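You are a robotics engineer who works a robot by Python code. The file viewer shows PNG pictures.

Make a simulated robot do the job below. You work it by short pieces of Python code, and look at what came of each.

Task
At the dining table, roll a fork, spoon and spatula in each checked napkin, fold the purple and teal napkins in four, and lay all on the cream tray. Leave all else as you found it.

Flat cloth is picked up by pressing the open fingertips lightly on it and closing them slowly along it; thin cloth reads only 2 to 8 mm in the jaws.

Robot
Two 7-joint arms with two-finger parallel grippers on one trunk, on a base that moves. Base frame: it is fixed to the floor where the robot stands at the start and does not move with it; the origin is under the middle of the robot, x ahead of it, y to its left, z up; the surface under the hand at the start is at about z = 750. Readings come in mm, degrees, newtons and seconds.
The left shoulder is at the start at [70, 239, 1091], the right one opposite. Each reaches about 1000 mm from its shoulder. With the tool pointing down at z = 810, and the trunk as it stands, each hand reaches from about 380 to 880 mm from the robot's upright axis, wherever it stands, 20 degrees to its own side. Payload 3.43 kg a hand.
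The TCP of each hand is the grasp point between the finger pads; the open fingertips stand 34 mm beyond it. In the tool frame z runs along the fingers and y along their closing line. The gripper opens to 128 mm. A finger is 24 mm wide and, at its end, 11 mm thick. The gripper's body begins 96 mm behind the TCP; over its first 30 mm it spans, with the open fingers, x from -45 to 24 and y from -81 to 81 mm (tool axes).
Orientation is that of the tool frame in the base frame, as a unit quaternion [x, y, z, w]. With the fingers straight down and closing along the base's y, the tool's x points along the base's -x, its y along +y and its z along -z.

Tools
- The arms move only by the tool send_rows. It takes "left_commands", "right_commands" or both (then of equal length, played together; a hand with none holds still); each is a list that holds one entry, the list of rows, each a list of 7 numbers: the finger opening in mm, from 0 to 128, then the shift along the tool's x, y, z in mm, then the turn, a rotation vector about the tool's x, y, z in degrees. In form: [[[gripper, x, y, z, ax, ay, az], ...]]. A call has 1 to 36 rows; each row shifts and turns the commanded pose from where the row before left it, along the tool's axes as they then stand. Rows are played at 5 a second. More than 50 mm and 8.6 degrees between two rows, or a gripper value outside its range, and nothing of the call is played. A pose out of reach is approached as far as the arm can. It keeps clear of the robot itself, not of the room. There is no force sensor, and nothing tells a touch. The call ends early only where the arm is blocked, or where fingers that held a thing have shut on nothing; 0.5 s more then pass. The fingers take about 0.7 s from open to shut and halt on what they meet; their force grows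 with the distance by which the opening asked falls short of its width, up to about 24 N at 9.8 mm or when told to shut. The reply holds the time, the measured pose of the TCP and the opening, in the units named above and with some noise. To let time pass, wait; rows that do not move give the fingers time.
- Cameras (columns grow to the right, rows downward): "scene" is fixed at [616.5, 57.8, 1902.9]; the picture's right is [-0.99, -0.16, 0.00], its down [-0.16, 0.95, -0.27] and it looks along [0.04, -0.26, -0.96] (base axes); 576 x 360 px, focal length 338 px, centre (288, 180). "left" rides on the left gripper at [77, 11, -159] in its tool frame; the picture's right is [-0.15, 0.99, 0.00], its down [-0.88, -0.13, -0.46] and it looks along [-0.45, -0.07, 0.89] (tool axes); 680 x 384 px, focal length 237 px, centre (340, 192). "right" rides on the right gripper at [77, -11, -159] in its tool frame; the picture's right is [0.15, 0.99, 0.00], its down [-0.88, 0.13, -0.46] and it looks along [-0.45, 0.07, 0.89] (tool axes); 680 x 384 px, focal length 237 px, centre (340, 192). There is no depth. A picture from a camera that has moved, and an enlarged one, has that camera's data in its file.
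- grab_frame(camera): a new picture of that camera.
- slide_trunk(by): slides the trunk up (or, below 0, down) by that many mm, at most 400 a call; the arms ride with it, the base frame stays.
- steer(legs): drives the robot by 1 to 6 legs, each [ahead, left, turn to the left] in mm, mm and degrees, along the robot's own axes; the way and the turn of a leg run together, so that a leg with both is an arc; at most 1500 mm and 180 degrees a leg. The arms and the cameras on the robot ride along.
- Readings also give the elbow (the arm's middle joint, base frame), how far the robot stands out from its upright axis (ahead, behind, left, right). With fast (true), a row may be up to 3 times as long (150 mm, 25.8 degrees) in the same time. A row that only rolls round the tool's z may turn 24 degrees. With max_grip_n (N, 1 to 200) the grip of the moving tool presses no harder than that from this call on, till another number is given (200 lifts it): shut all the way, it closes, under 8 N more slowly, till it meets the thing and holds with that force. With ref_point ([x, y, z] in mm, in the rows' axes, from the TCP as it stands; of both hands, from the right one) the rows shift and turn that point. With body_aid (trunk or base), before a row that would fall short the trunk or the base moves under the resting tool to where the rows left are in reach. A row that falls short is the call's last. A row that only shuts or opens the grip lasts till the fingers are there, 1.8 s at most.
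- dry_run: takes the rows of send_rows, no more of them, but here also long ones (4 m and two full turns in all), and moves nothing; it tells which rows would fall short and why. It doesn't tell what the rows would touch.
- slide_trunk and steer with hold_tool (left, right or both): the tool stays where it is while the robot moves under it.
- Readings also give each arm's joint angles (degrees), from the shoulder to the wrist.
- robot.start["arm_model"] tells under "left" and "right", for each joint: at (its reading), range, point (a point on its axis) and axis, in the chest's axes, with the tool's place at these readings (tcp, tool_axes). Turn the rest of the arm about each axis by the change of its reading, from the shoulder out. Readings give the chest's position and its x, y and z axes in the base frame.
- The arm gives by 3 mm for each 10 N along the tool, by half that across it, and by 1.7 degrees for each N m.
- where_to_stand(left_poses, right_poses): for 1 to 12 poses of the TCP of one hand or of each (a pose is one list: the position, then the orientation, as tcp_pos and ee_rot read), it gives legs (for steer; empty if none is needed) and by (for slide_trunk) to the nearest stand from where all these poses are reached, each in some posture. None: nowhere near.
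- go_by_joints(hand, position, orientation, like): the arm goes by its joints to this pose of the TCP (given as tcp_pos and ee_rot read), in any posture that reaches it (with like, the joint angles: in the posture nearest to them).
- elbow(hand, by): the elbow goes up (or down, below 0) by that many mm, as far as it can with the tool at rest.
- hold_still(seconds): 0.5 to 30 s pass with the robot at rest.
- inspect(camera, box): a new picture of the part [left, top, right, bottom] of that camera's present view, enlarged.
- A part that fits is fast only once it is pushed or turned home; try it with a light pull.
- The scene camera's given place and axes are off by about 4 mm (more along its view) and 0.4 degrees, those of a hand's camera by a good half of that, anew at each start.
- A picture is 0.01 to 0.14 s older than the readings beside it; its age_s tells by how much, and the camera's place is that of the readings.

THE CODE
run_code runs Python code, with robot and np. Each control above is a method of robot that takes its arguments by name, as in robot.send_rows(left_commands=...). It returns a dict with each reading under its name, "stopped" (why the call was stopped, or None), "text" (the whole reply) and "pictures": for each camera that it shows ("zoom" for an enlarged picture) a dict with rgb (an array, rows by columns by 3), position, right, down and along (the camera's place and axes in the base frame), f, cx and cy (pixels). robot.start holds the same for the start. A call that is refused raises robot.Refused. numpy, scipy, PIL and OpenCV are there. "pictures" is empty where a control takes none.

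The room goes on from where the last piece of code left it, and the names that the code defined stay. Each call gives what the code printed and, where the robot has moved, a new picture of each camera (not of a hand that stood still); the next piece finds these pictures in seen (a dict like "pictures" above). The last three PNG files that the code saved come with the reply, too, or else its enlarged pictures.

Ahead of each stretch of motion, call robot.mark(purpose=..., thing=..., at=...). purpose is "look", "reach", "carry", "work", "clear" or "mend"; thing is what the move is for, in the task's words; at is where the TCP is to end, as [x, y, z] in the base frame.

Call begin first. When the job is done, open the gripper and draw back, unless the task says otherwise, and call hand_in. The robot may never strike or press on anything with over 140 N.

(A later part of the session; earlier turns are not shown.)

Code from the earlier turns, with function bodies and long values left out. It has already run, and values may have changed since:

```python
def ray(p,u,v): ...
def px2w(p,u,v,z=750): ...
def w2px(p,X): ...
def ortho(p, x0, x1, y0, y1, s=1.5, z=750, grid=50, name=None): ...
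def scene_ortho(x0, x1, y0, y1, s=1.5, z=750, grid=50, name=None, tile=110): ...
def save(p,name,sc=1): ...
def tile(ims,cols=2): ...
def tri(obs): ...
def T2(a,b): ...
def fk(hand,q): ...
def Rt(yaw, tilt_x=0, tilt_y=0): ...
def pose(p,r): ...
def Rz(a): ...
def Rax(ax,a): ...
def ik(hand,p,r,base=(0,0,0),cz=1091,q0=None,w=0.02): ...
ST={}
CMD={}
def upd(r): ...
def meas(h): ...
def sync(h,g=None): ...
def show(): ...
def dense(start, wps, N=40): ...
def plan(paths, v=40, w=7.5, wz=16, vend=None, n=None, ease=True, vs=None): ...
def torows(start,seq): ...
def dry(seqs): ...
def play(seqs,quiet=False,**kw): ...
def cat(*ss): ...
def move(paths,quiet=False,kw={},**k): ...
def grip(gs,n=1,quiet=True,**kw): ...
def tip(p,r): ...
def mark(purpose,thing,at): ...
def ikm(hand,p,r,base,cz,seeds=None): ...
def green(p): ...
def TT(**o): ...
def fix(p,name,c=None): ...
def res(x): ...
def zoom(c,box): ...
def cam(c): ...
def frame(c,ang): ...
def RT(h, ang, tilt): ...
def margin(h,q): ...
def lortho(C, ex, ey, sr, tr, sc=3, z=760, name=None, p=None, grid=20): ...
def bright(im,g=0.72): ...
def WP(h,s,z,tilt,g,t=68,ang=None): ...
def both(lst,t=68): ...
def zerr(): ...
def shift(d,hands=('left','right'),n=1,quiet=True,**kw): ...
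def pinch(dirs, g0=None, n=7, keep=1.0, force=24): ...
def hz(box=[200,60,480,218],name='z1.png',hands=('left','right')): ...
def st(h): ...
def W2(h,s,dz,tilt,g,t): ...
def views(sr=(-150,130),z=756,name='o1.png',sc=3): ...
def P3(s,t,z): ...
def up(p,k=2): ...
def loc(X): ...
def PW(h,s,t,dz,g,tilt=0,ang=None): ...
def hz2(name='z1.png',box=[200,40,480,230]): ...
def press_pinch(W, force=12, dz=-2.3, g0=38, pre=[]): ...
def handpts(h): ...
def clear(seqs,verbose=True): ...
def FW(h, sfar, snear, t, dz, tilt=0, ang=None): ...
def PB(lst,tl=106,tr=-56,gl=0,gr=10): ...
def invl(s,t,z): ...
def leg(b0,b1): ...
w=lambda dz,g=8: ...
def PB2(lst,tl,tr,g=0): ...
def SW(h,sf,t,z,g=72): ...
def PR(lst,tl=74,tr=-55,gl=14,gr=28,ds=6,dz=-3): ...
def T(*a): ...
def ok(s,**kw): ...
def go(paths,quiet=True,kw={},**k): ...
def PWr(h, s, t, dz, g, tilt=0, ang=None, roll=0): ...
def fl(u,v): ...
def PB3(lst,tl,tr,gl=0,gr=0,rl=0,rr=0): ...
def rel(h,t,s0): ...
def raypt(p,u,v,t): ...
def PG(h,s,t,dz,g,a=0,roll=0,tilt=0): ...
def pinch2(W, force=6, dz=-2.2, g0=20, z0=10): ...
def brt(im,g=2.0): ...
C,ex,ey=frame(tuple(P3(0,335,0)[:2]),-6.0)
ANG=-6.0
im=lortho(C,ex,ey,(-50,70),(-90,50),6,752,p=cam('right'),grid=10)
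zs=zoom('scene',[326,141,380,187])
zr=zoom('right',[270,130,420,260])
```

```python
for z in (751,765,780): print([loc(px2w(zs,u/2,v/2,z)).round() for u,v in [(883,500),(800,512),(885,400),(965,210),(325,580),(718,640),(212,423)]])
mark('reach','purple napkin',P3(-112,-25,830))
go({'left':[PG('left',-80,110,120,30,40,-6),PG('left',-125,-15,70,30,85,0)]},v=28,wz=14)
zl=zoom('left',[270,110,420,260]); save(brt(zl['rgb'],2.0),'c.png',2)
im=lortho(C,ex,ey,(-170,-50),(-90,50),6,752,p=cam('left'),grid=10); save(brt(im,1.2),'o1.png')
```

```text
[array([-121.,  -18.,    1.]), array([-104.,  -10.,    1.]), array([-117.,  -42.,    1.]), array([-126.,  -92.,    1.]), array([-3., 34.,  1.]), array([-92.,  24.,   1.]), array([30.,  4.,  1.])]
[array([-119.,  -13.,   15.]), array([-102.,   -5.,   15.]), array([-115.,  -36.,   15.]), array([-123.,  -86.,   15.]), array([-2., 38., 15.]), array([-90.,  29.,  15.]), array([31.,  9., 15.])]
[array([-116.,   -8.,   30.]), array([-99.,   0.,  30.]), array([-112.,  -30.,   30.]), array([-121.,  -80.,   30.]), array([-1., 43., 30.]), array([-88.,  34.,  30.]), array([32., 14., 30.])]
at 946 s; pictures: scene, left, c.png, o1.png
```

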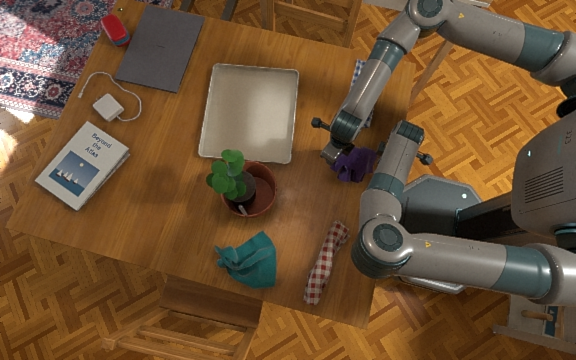

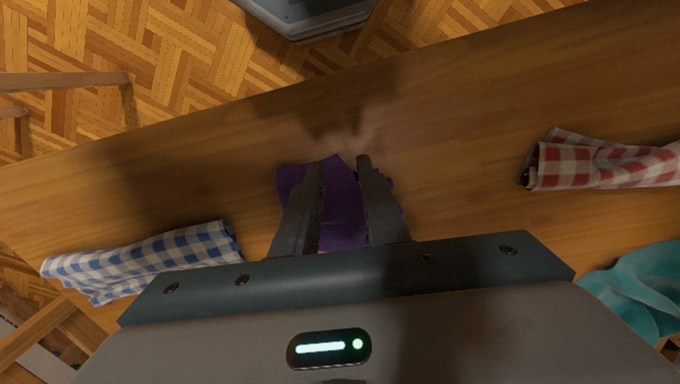

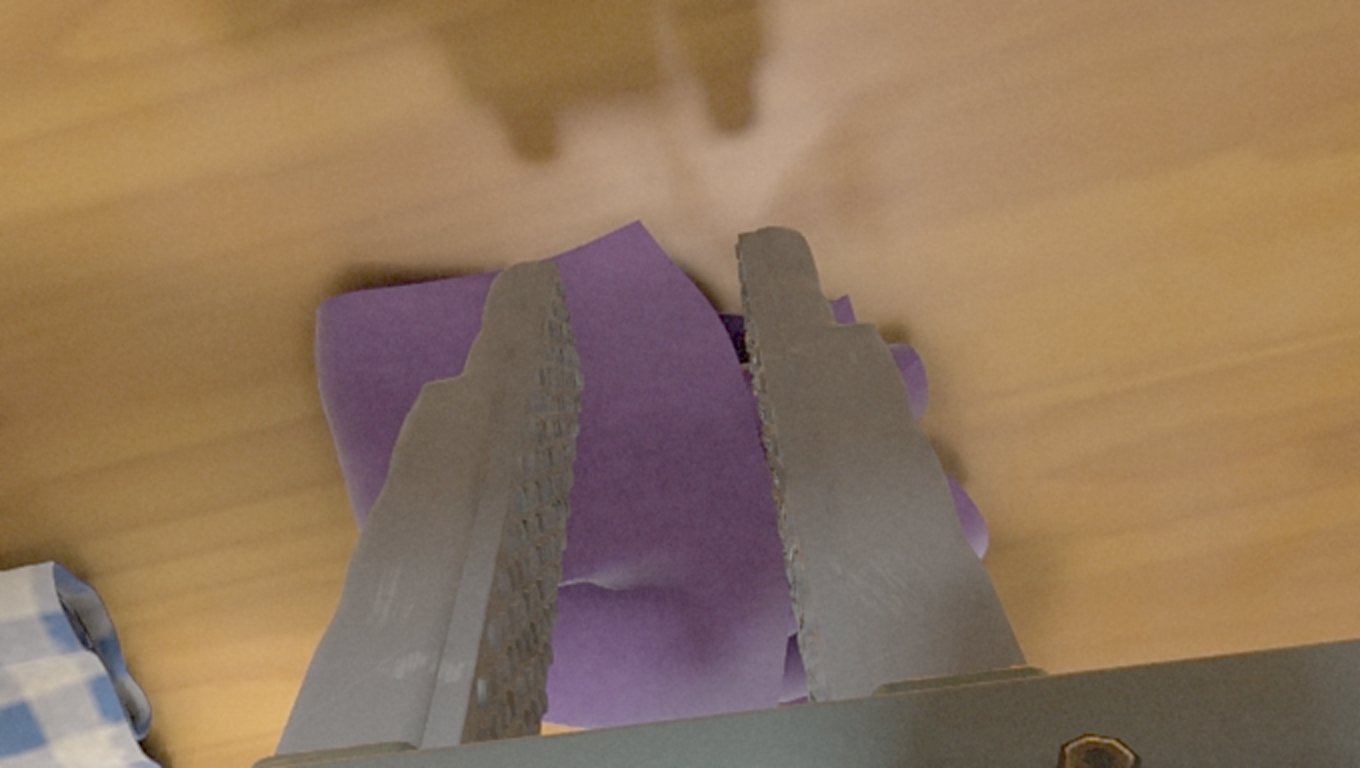

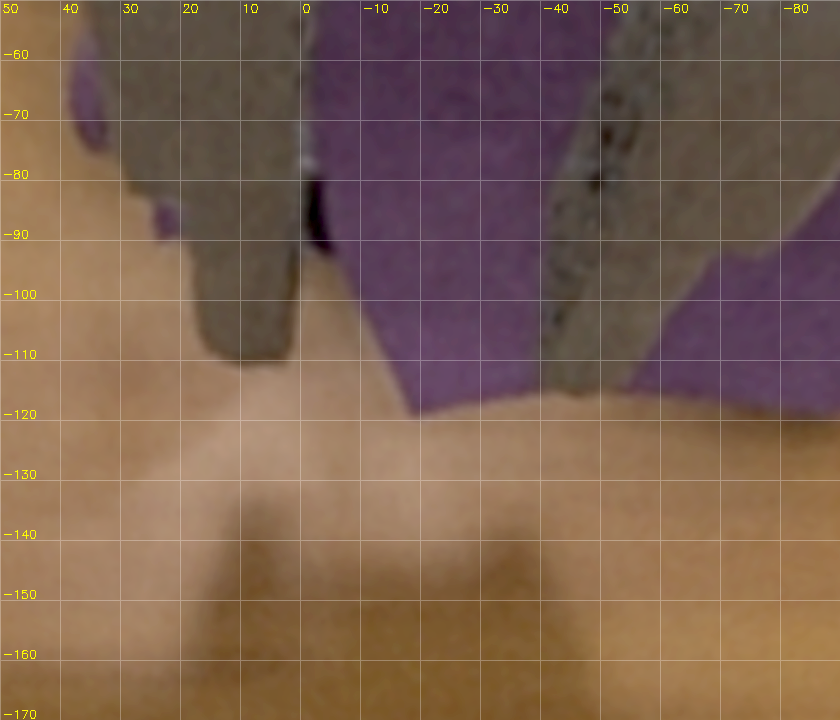

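```python
go({'left':[PG('left',-116,-32,22,22,88)]},v=22)
pinch2({'left':(-116,-33,88,0)},force=8,g0=22)
if ST['left_opening']>1.2:
    mark('work','purple napkin',P3(-150,40,900))
    go({'left':[PG('left',-125,-25,35,0,88),PG('left',-150,40,125,0,80)]},v=24); print(ST['left_opening'])
zr=zoom('right',[250,100,440,260]); save(brt(zr['rgb'],2.0),'c.png',2)
im=lortho(C,ex,ey,(-200,120),(-160,160),2.6,752); save(brt(im,1.15),'o1.png')
```

```text
STOPPED stopped in row 9 (left hand): the held thing left the tool; the commanded pose is now the measured one
time: 950.3
left_tcp_pos: [377.4, -350.5, 785.8]
left_ee_rot: [0.069, 0.998, 0.0, 0.004]
left_opening: 5.3
left_joint angles: [88.2, 8.5, -115.1, 108.5, 78.8, -66.7, 100.6]
left_elbow: [436.0, -48.0, 1163.0]
right_tcp_pos: [527.1, -347.3, 832.1]
right_ee_rot: [0.97, -0.243, 0.0, -0.001]
right_opening: 26.4
right_joint angles: [92.8, 12.9, -113.3, 88.2, 93.4, -67.3, -83.4]
right_elbow: [376.0, -624.0, 1199.0]
left joints allow a turn about the tool's z of: [270.0, -90.0]
trunk travel left (down, up): [-671.0, 269.0]
robot x, y, heading: [-85.3, -269.4, -5.6]
stands out: [710.0, 300.0, 350.0, 38
left [ 377.4 -350.5  785.8] err [0. 0. 0.] rot err 0.0 open 5.3 z [ 0.01 -0.   -1.  ] x [-0.99  0.14 -0.01] q [88, 8, -115, 108, 79, -67, 101] elb [436.0, -48.0, 1163.0]
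right [ 527.1 -347.3  832.1] err [ 0.5  0.4 -0.1] rot err 0.2 open 26.4 z [ 0.  0. -1.] x [ 0.88 -0.47 -0.  ] q [93, 13, -113, 88, 93, -67, -83] elb [376.0, -624.0, 1199.0]
t 950.3 base [-85.3, -269.4, -5.6] chest [-79.9, -271.9, 1190.4] stopped stopped in row 9 (left hand): the held thing left the tool; the commanded pose is now the measured one
Traceback (most recent call last):
  File "code276", line 2, in <module>
    pinch2({'left':(-116,-33,88,0)},force=8,g0=22)
    ~~~~~~^^^^^^^^^^^^^^^^^^^^^^^^^^^^^^^^^^^^^^^^
  File "code266", line 9, in pinch2
    play(ok(cat(s1,s2)),quiet=True,max_grip_n=force); print(zerr(),ST['left_opening'],ST['right_opening'])
    ~~~~^^^^^^^^^^^^^^^^^^^^^^^^^^^^^^^^^^^^^^^^^^^^
RuntimeError: stopped
at 950 s; pictures: scene, left
```

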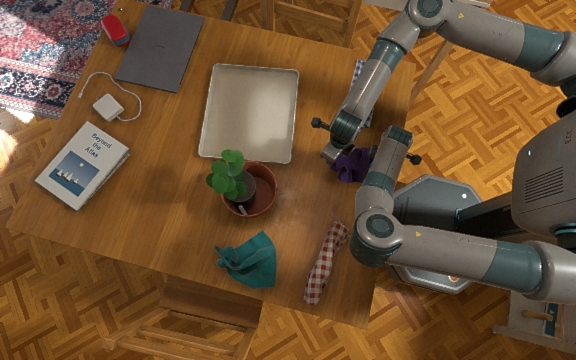

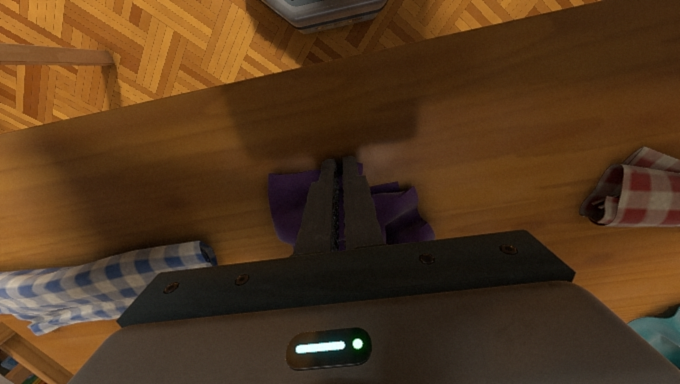

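```python
print(CMD['left'][2])
grip({'left':0},3,max_grip_n=10); print(ST['left_opening'],zerr())
zl=zoom('left',[290,140,400,250]); save(brt(zl['rgb'],2.2),'c.png',2)
```

```text
0.0
0.0 {'left': (np.float64(751.7), np.float64(-0.1)), 'right': (np.float64(798.2), np.float64(0.0))}
at 951 s; pictures: scene, left, c.png
```

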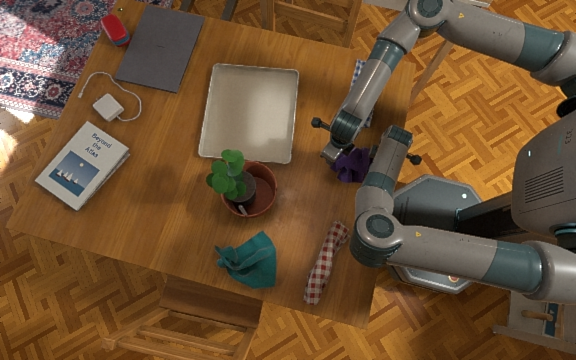

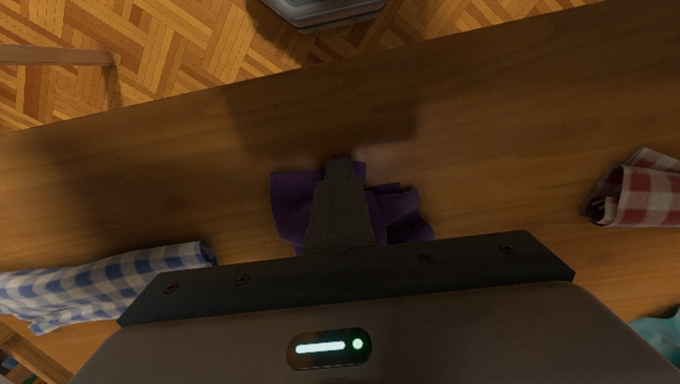

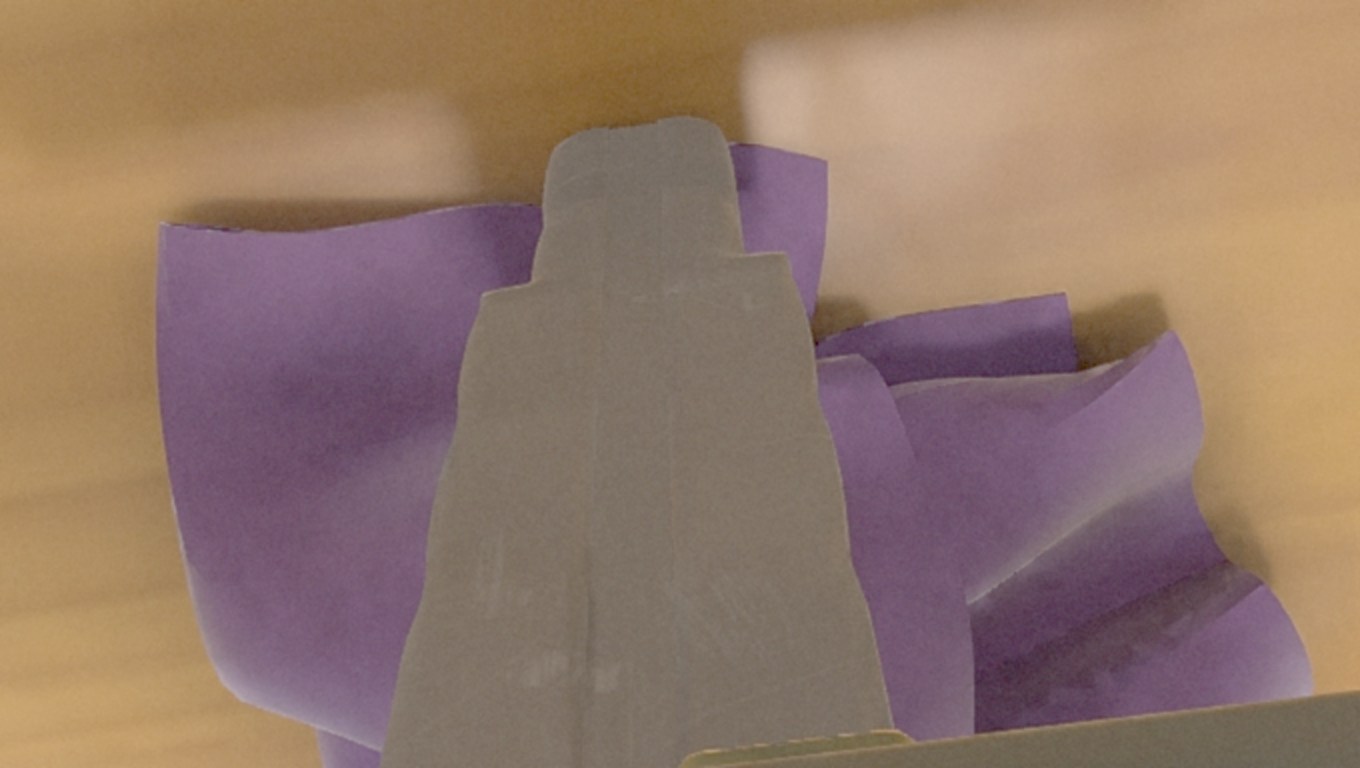

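```python
mark('mend','purple napkin',P3(-114,-38,785))
go({'left':[PG('left',-116,-33,8,6,88),PG('left',-116,-38,24,42,88)]},v=14)
zl=zoom('left',[270,130,420,260]); save(brt(zl['rgb'],2.2),'c.png',2)
im=lortho(C,ex,ey,(-170,-50),(-110,30),6,752,p=cam('left'),grid=10); save(brt(im,1.2),'o1.png')
```

```text
at 952 s; pictures: scene, left, c.png, o1.png
```

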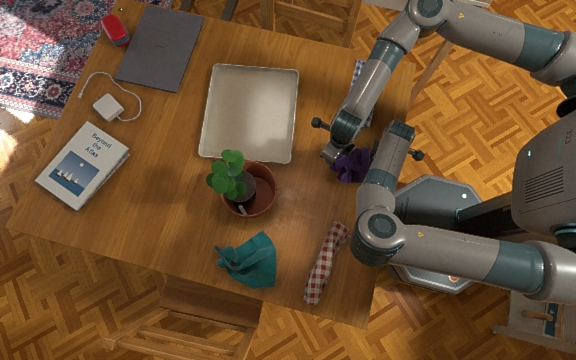

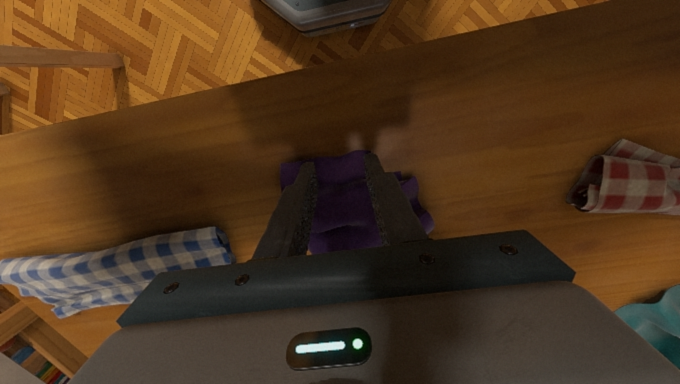

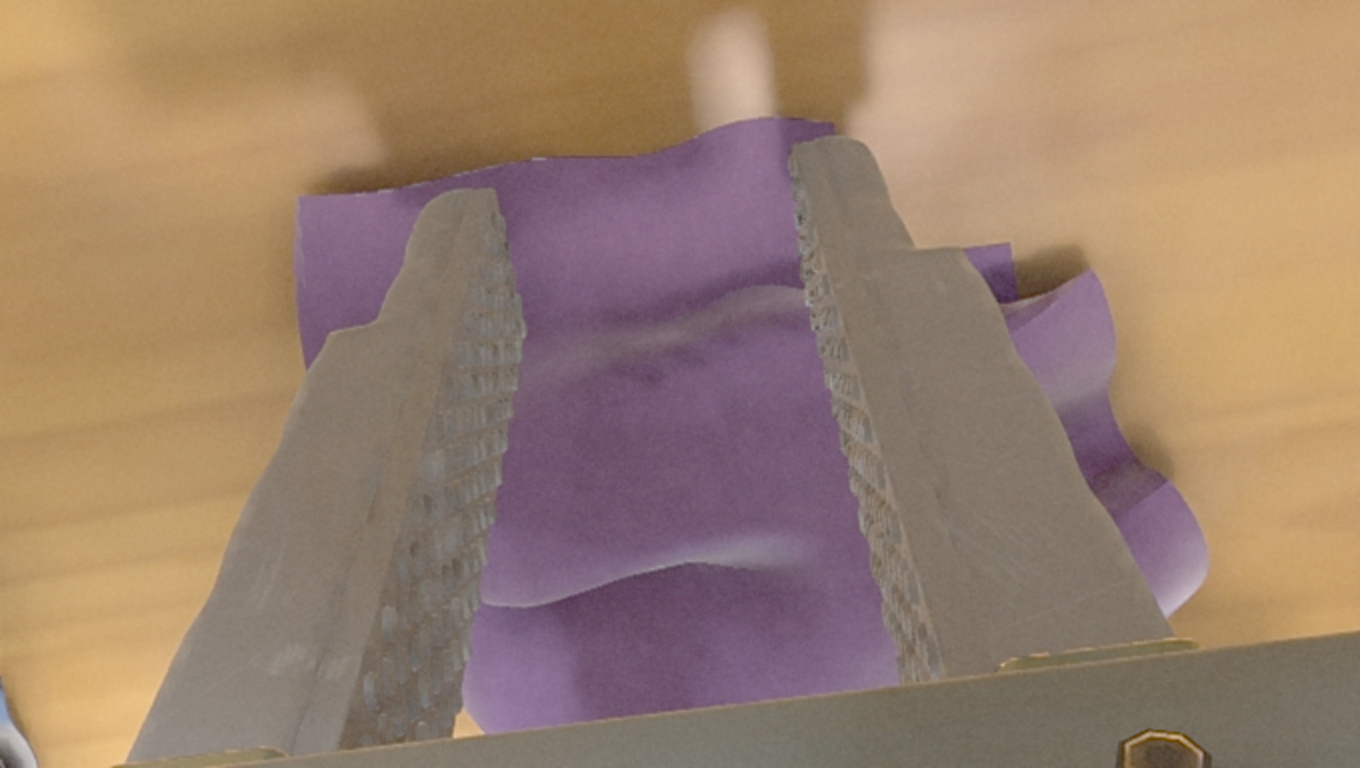

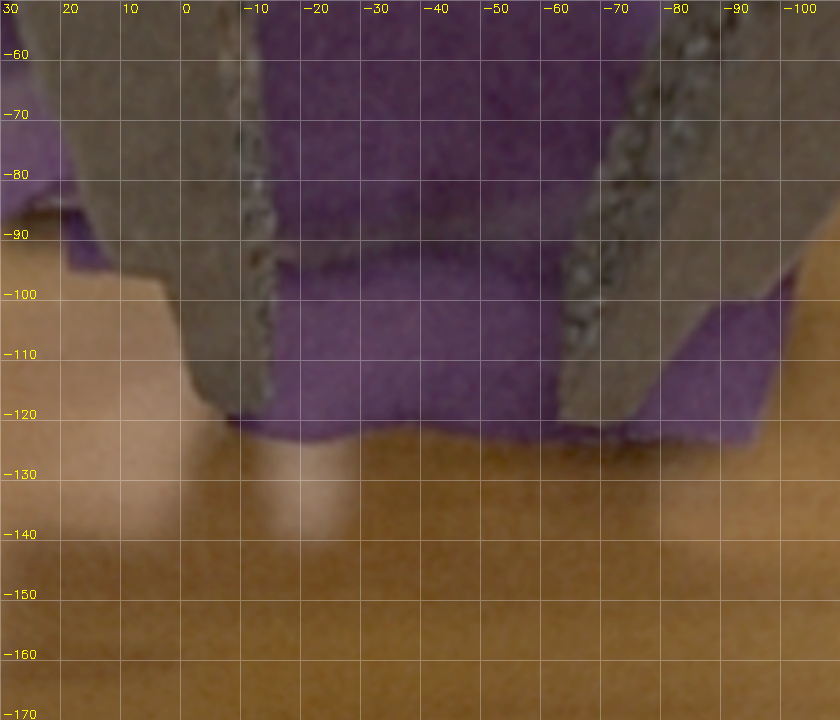

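```python
press_pinch({'left':(-112,-34,ANG+90)},force=12,dz=-2.6,g0=38)
if ST['left_opening']>1.2:
    mark('work','purple napkin',P3(-150,40,900))
    go({'left':[PG('left',-122,-25,35,0,88),PG('left',-145,40,125,0,80)]},v=24); print(ST['left_opening'])
zr=zoom('right',[250,100,440,260]); save(brt(zr['rgb'],2.0),'c.png',2)
im=lortho(C,ex,ey,(-200,120),(-160,160),2.6,752); save(brt(im,1.15),'o1.png')
```

```text
{'left': (np.float64(751.6), np.float64(2.7)), 'right': (np.float64(798.3), np.float64(0.1))} 2.3 26.4
2.3
at 958 s; pictures: scene, left, c.png, o1.png
```

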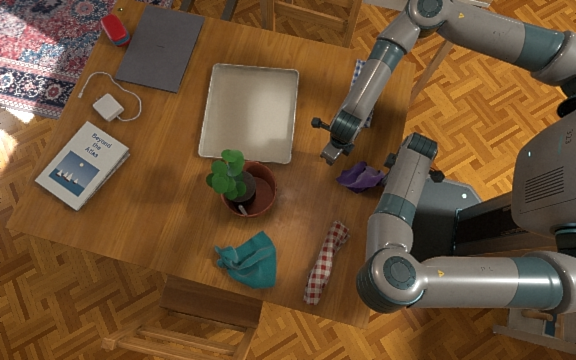

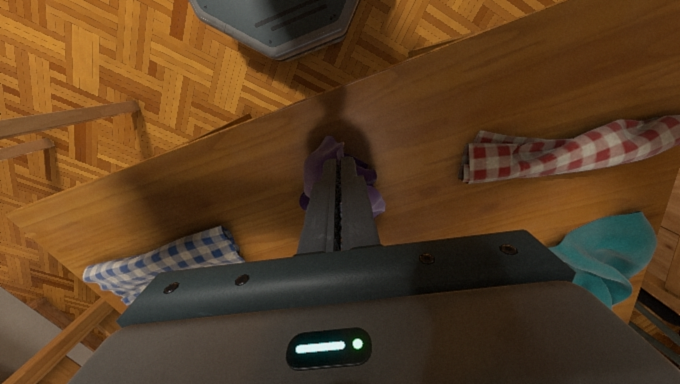

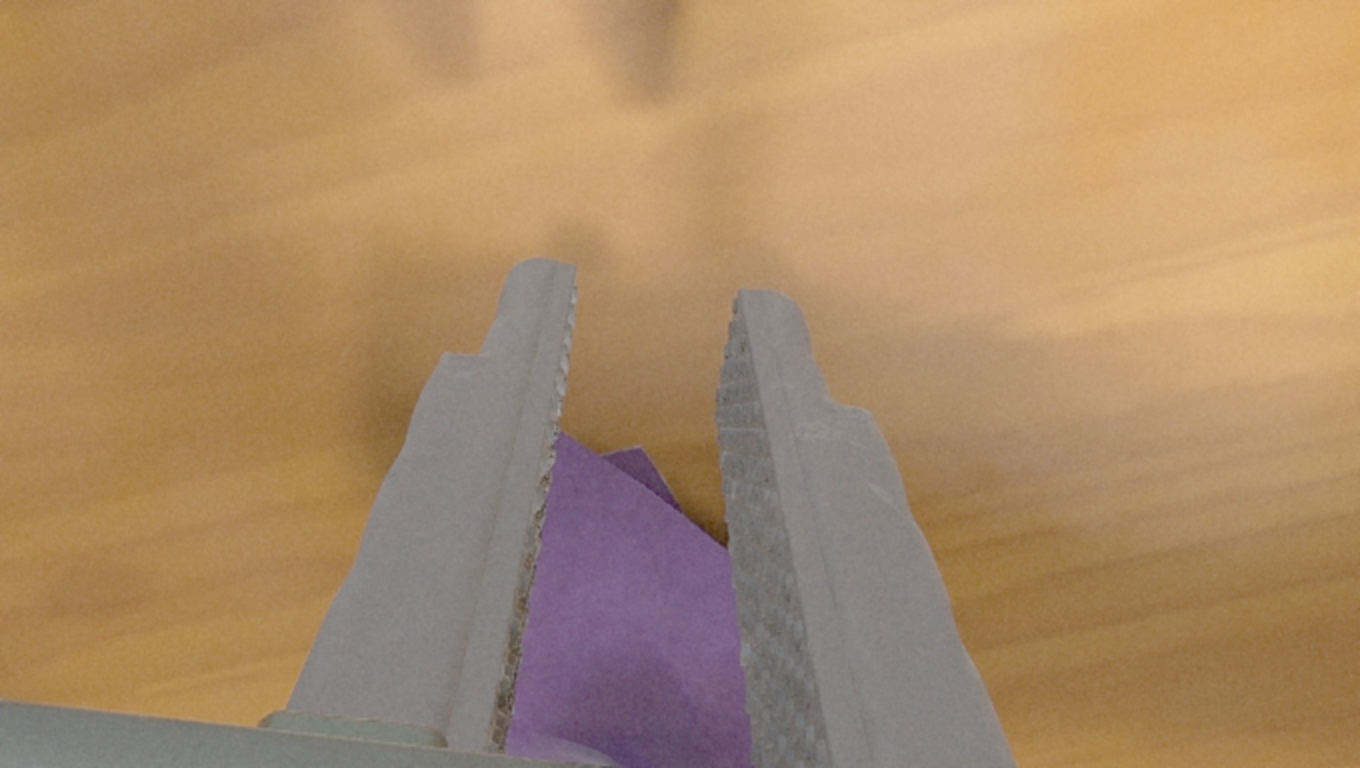

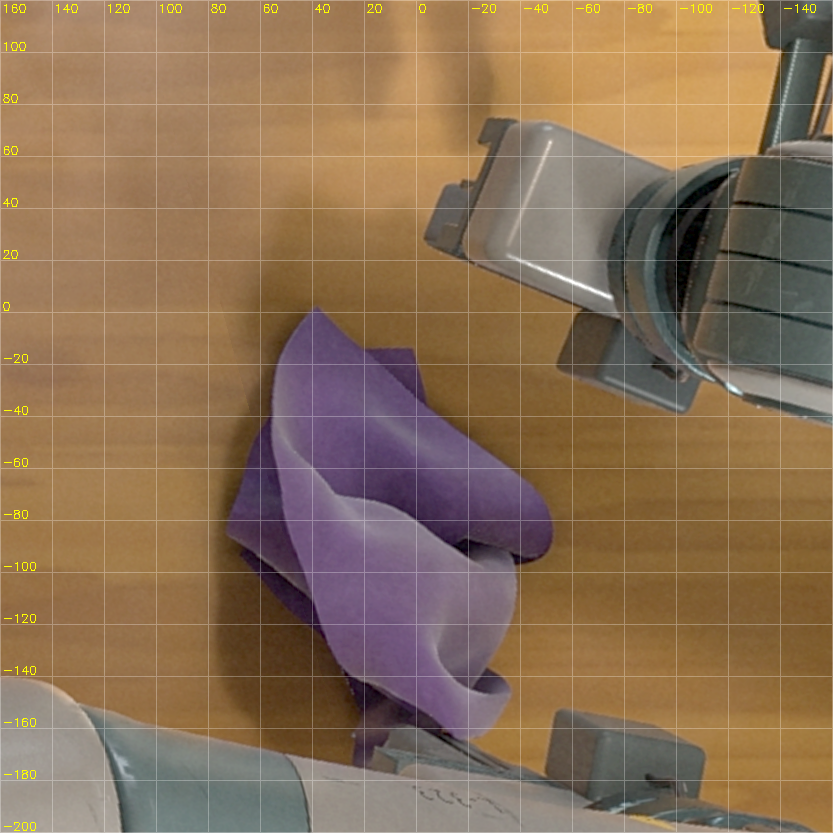

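```python
mark('reach','purple napkin',P3(-20,28,830))
go({'right':[PG('right',-5,30,62,38,48)],'left':[PG('left',-160,50,150,0,76)]},v=22)
zr=zoom('right',[260,110,420,260]); save(brt(zr['rgb'],2.0),'c.png',2)
im=lortho(C,ex,ey,(-110,40),(-50,110),5,752,p=cam('right'),grid=10); save(brt(im,1.2),'o1.png')
zs=zoom('scene',[330,152,390,200]); save(brt(zs['rgb'],1.7),'a.png',2)
```

```text
at 961 s; pictures: scene, right, left, c.png, o1.png, a.png
```

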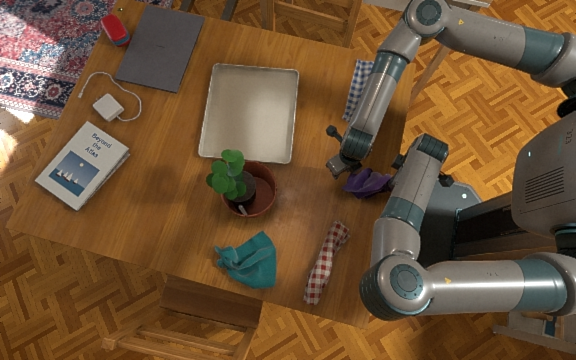

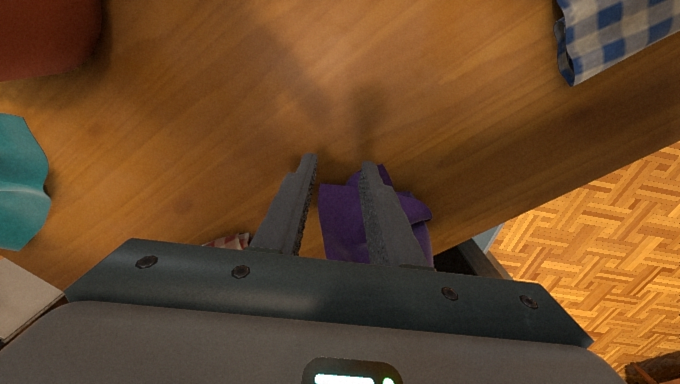

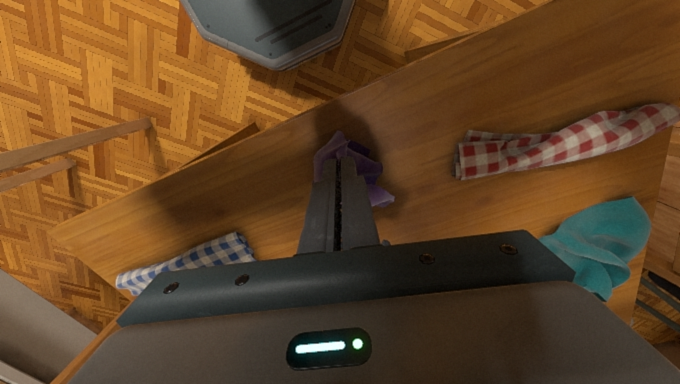

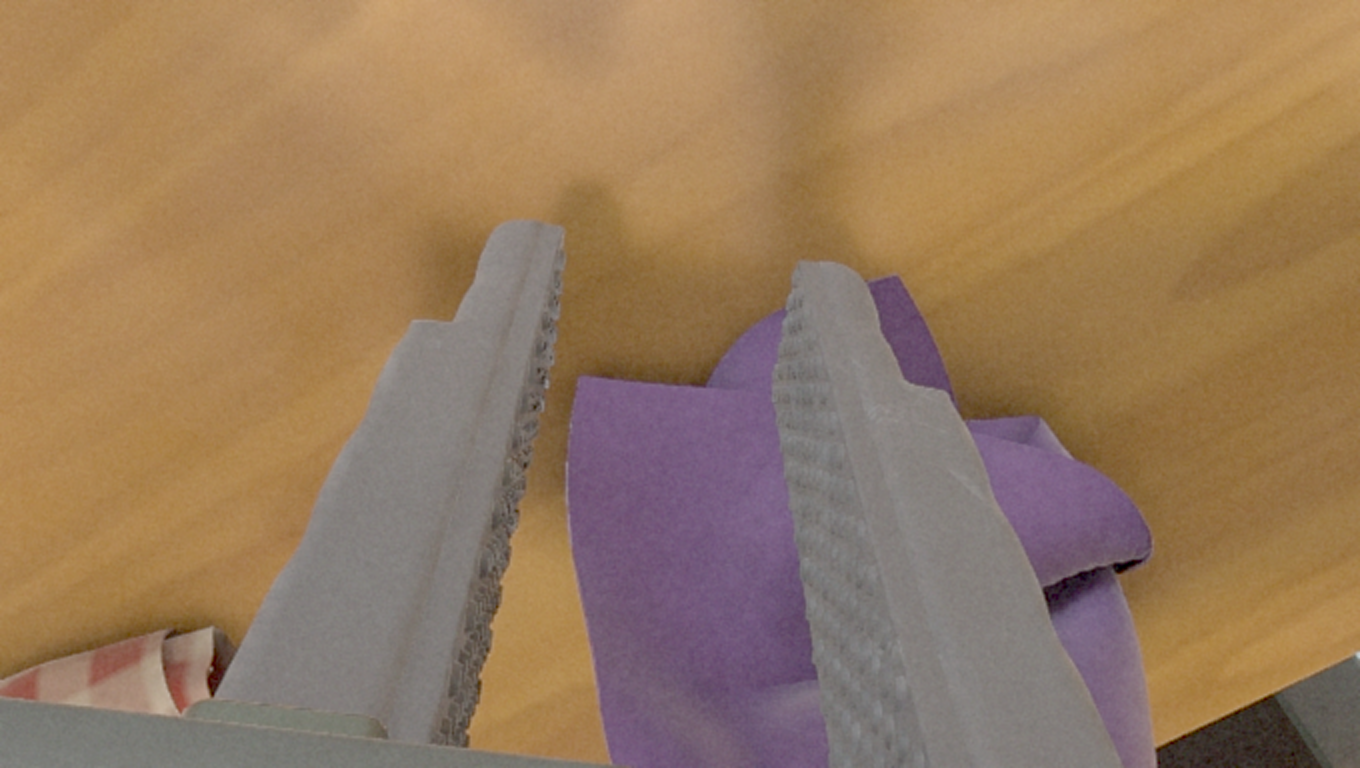

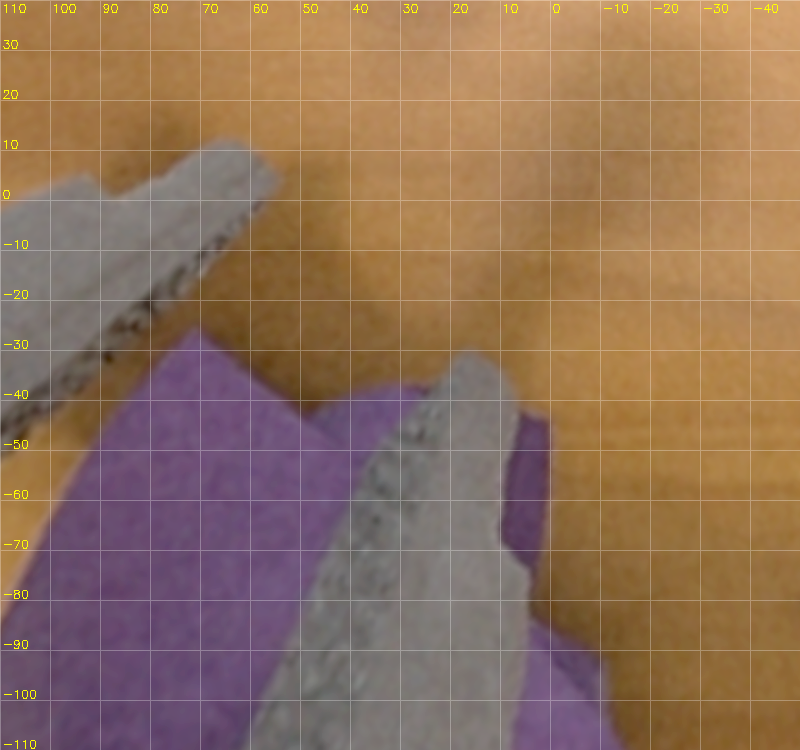

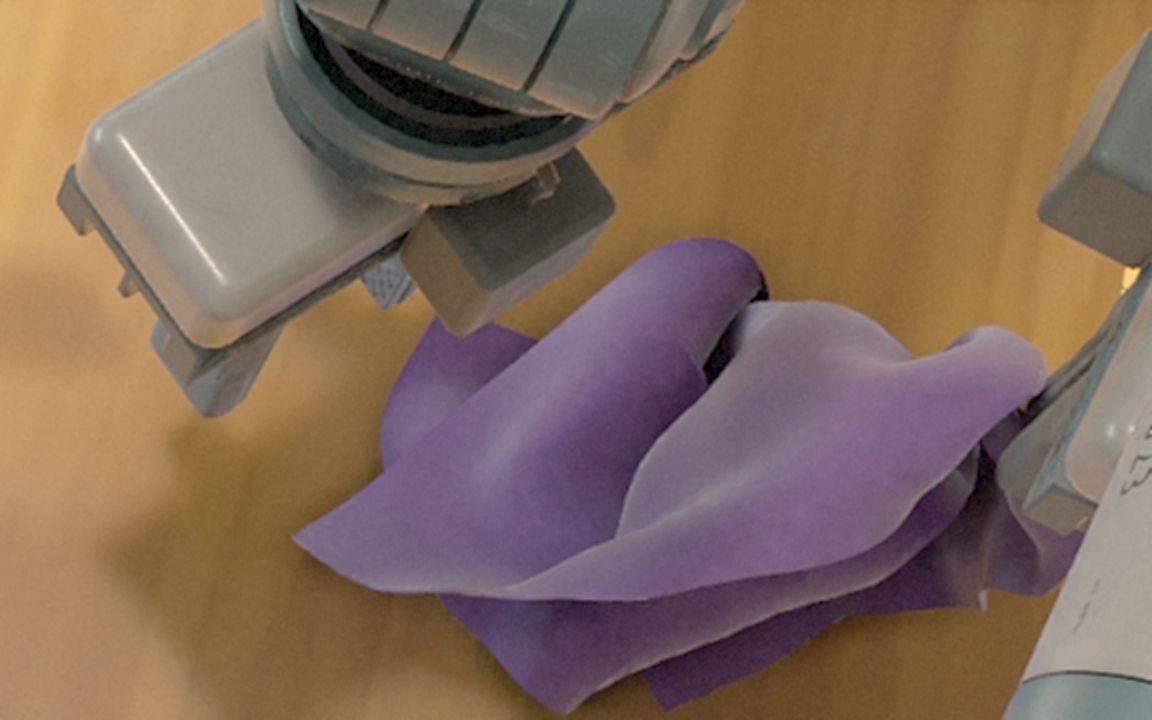

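```python
T((zr,580/2,377/2),(zs,293/2,538/2)); T((zr,897/2,278/2),(zs,437/2,320/2))
# edge points: search along the right camera's rays for the best match with the scene's edges
def match(pa,ua,pb,poly):
    best=None
    for a,b in zip(poly[:-1],poly[1:]):
        for w in np.linspace(0,1,30):
            q=np.array(a)*(1-w)+np.array(b)*w; X,e=tri([(pa,ua[0]/2,ua[1]/2),(pb,q[0]/2,q[1]/2)])
            if best is None or e[0]<best[0]: best=(e[0],loc(X).round(1),q.round())
    return best
print(match(zr,(706,388),zs,[(293,538),(385,472),(540,340)]))
print(match(zr,(770,392),zs,[(293,538),(385,472),(540,340)]))
print(match(zr,(568,470),zs,[(293,538),(380,588),(500,598),(650,598)]))
print(match(zr,(580,600),zs,[(293,538),(380,588),(500,598),(650,598)]))
```

```text
[-23.8  68.2  10.5] [0.6 0.6]
[-47.6   1.1  -6.4] [0.6 0.6]
(np.float64(0.1), array([-41. ,  47.2,   9.4]), array([382., 474.]))
(np.float64(0.2), array([-49.1,  35.7,  10.7]), array([428., 436.]))
(np.float64(0.1), array([-32.5,  76.5,  30. ]), array([332., 560.]))
(np.float64(0.2), array([-49.7,  84.1,  49.7]), array([413., 591.]))
at 961 s; pictures: none, as the robot has not moved
```

```python
mark('work','purple napkin',P3(-90,110,1110))
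s=plan({'left':[PG('left',-145,65,225,0,55),PG('left',-100,95,300,0,20),PG('left',-85,105,330,0,0)],
        'right':[PG('right',15,-20,85,40,40,15),PG('right',5,-80,120,40,28,42),PG('right',-20,-85,140,40,20,62)]},v=26,wz=9)
ok(s); print(clear(s)); play(s,quiet=True); robot.hold_still(seconds=0.6); print(ST['left_opening'])
A=zoom('right',[250,80,440,265]); save(brt(A['rgb'],2.0)[::-1,::-1],'c.png',2)
zs=zoom('scene',[330,130,430,210]); save(brt(zs['rgb'],1.7),'a.png',2)
```

```text
{'left': {'pot': 307, 'leaves': 319, 'body_z': 296}, 'right': {'pot': 147, 'leaves': 180, 'body_z': 130}}
{'left': {'pot': 307, 'leaves': 319, 'body_z': 296}, 'right': {'pot': 147, 'leaves': 180, 'body_z': 130}}
2.3
at 966 s; pictures: scene, right, left, c.png, a.png
```

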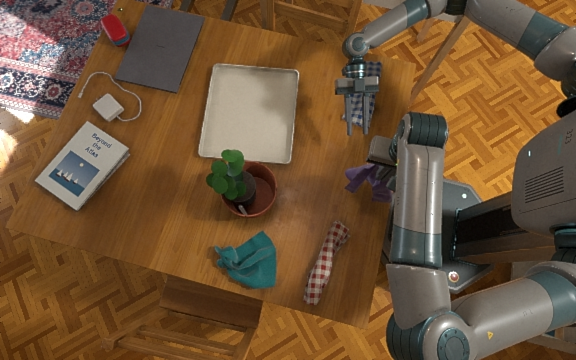

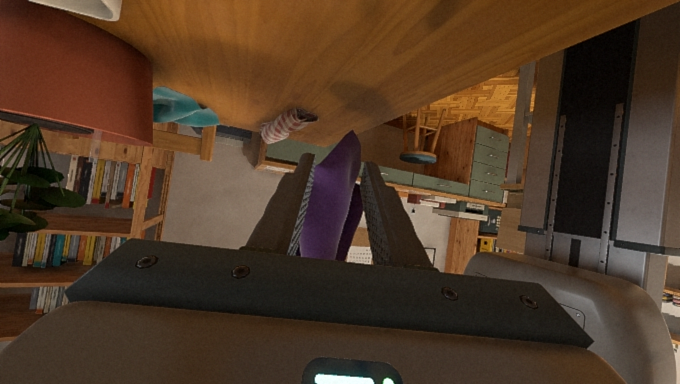

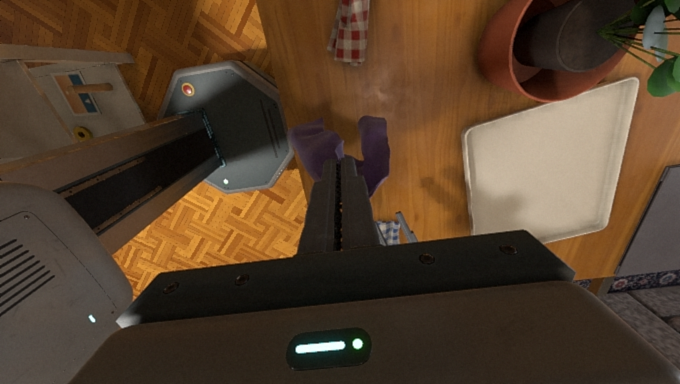

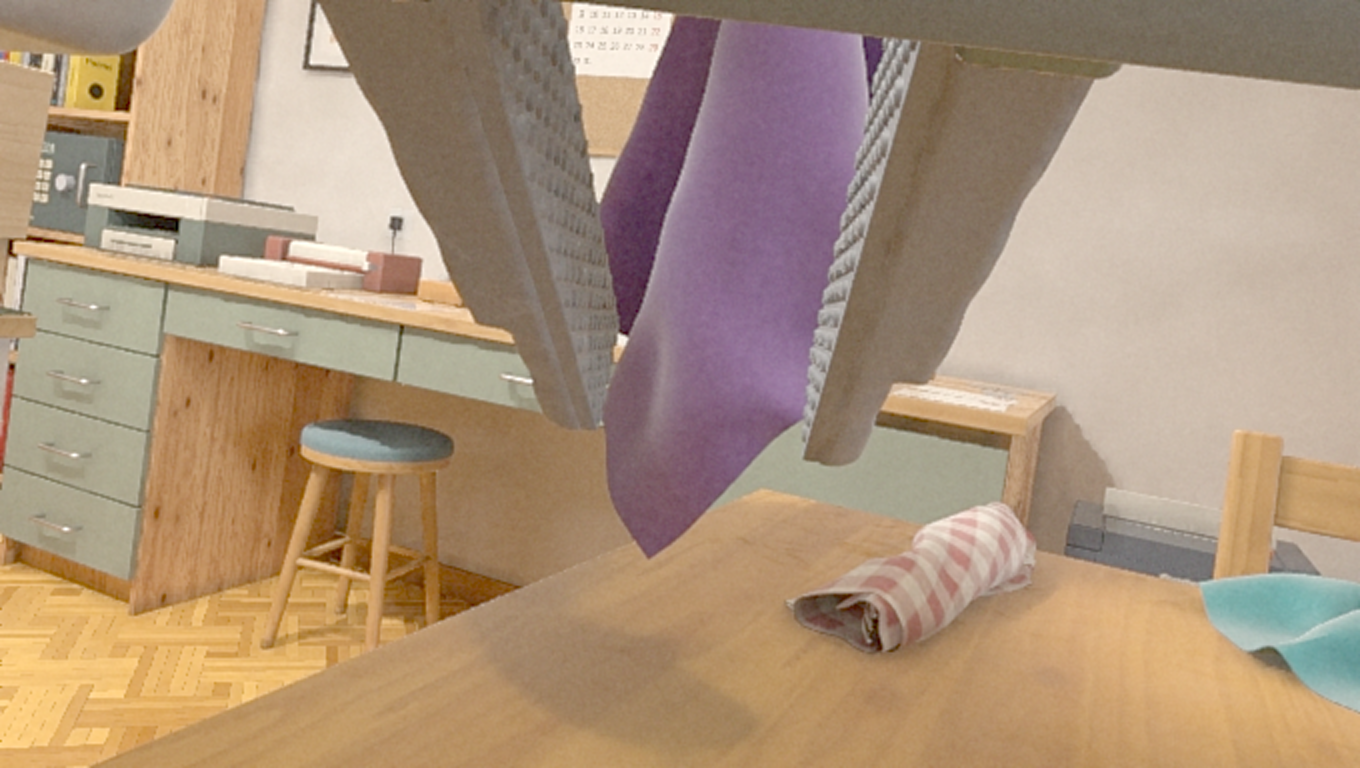

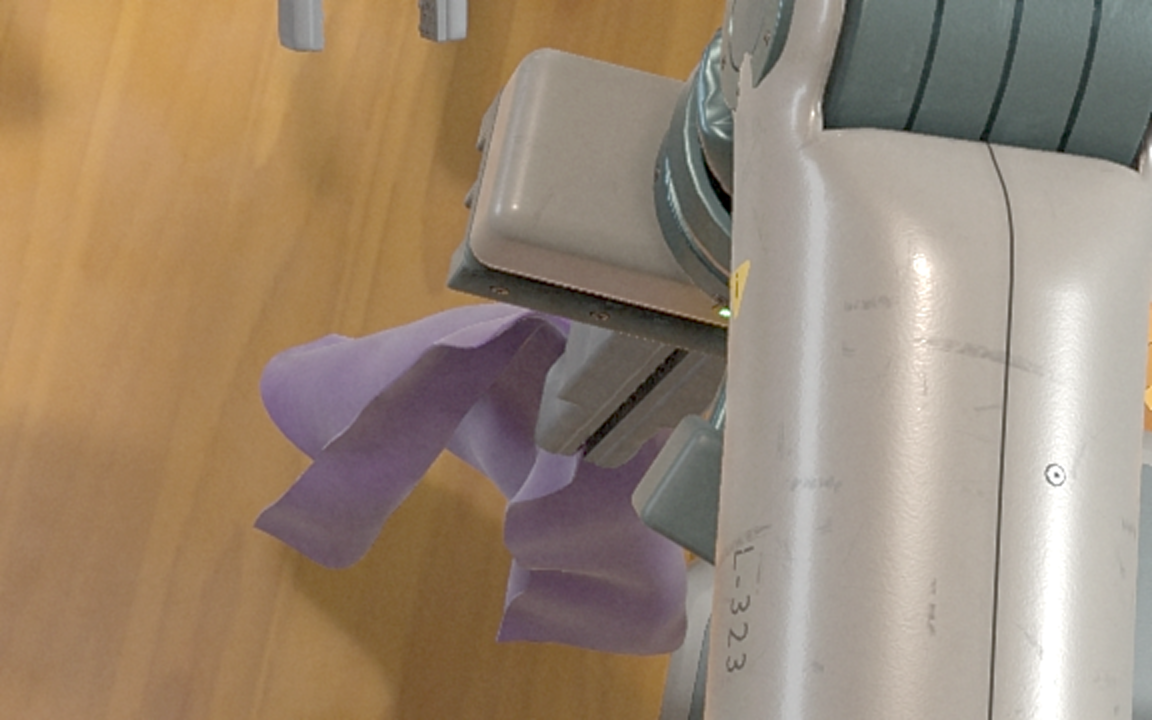

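```python
zl=zoom('left',[270,100,410,210]); save(brt(zl['rgb'],2.1)[::-1,::-1],'b.png',2)
print(match(A,fl(650/2,557/2)[0]*2 if False else (2*fl(650/2,557/2)[0],2*fl(650/2,557/2)[1]),zs,[(440,440),(520,500)]))
for t in (60,90,120): print(raypt(A,*fl(650/2,557/2),t).round())
```

```text
(np.float64(4.3), array([-85.4,  34. ,  64.1]), array([440., 440.]))
[-93.  60.  55.]
[-106.   90.   46.]
[-120.  120.   37.]
at 968 s; pictures: b.png
```

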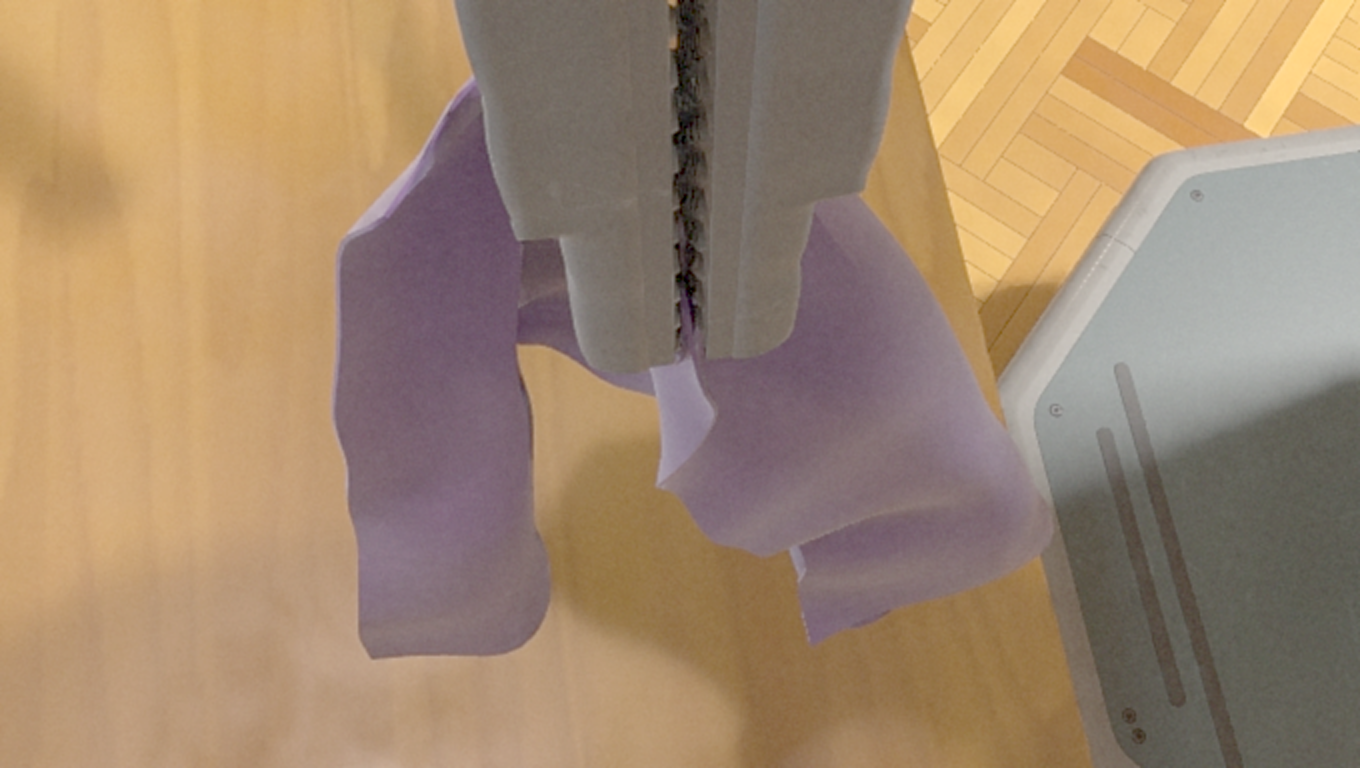

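```python
for nm,a,b in [('A',(372,658),(255,523)),('A fold',(535,640),(345,566)),('B',(811,644),(498,641)),('AD edge',(342,240),(440,345)),('DB edge',(659,486),(508,505))]:
    print(nm,end=' '); T((zl,*fl(a[0]/2,a[1]/2)),(zs,b[0]/2,b[1]/2))
print(ST["left joints allow a turn about the tool's z of"])
```

```text
A [-19.4 115.4 176.1] [1.2 1.2]
A fold [-52.5 115.8 161.5] [0.8 0.8]
B [-113.4  119.3  129.5] [0.1 0.1]
AD edge [-42.7  94.6 332.3] [0.2 0.2]
DB edge [-79.6 118.5 280.7] [0.9 0.9]
[170.0, -210.0]
at 968 s; pictures: none, as the robot has not moved
```

```python
mark('reach','purple napkin',P3(-5,5,955))
s=plan({'left':[PG('left',-85,103,330,0,-28),PG('left',-85,100,330,0,-55)],'right':[PG('right',-8,-45,175,40,28,62),PG('right',-8,8,192,36,35,62)]},v=20,wz=8)
ok(s); play(s,quiet=True); robot.hold_still(seconds=0.6)
A=zoom('right',[270,100,420,250]); save(brt(A['rgb'],2.0)[::-1,::-1],'c.png',2)
zl=zoom('left',[270,100,410,210]); save(brt(zl['rgb'],2.1)[::-1,::-1],'b.png',2)
print(np.array(fl(*w2px(A,P3(-39,52,926))))*2)
```

```text
[709.72318842 441.04744903]
at 972 s; pictures: scene, right, left, c.png, b.png
```

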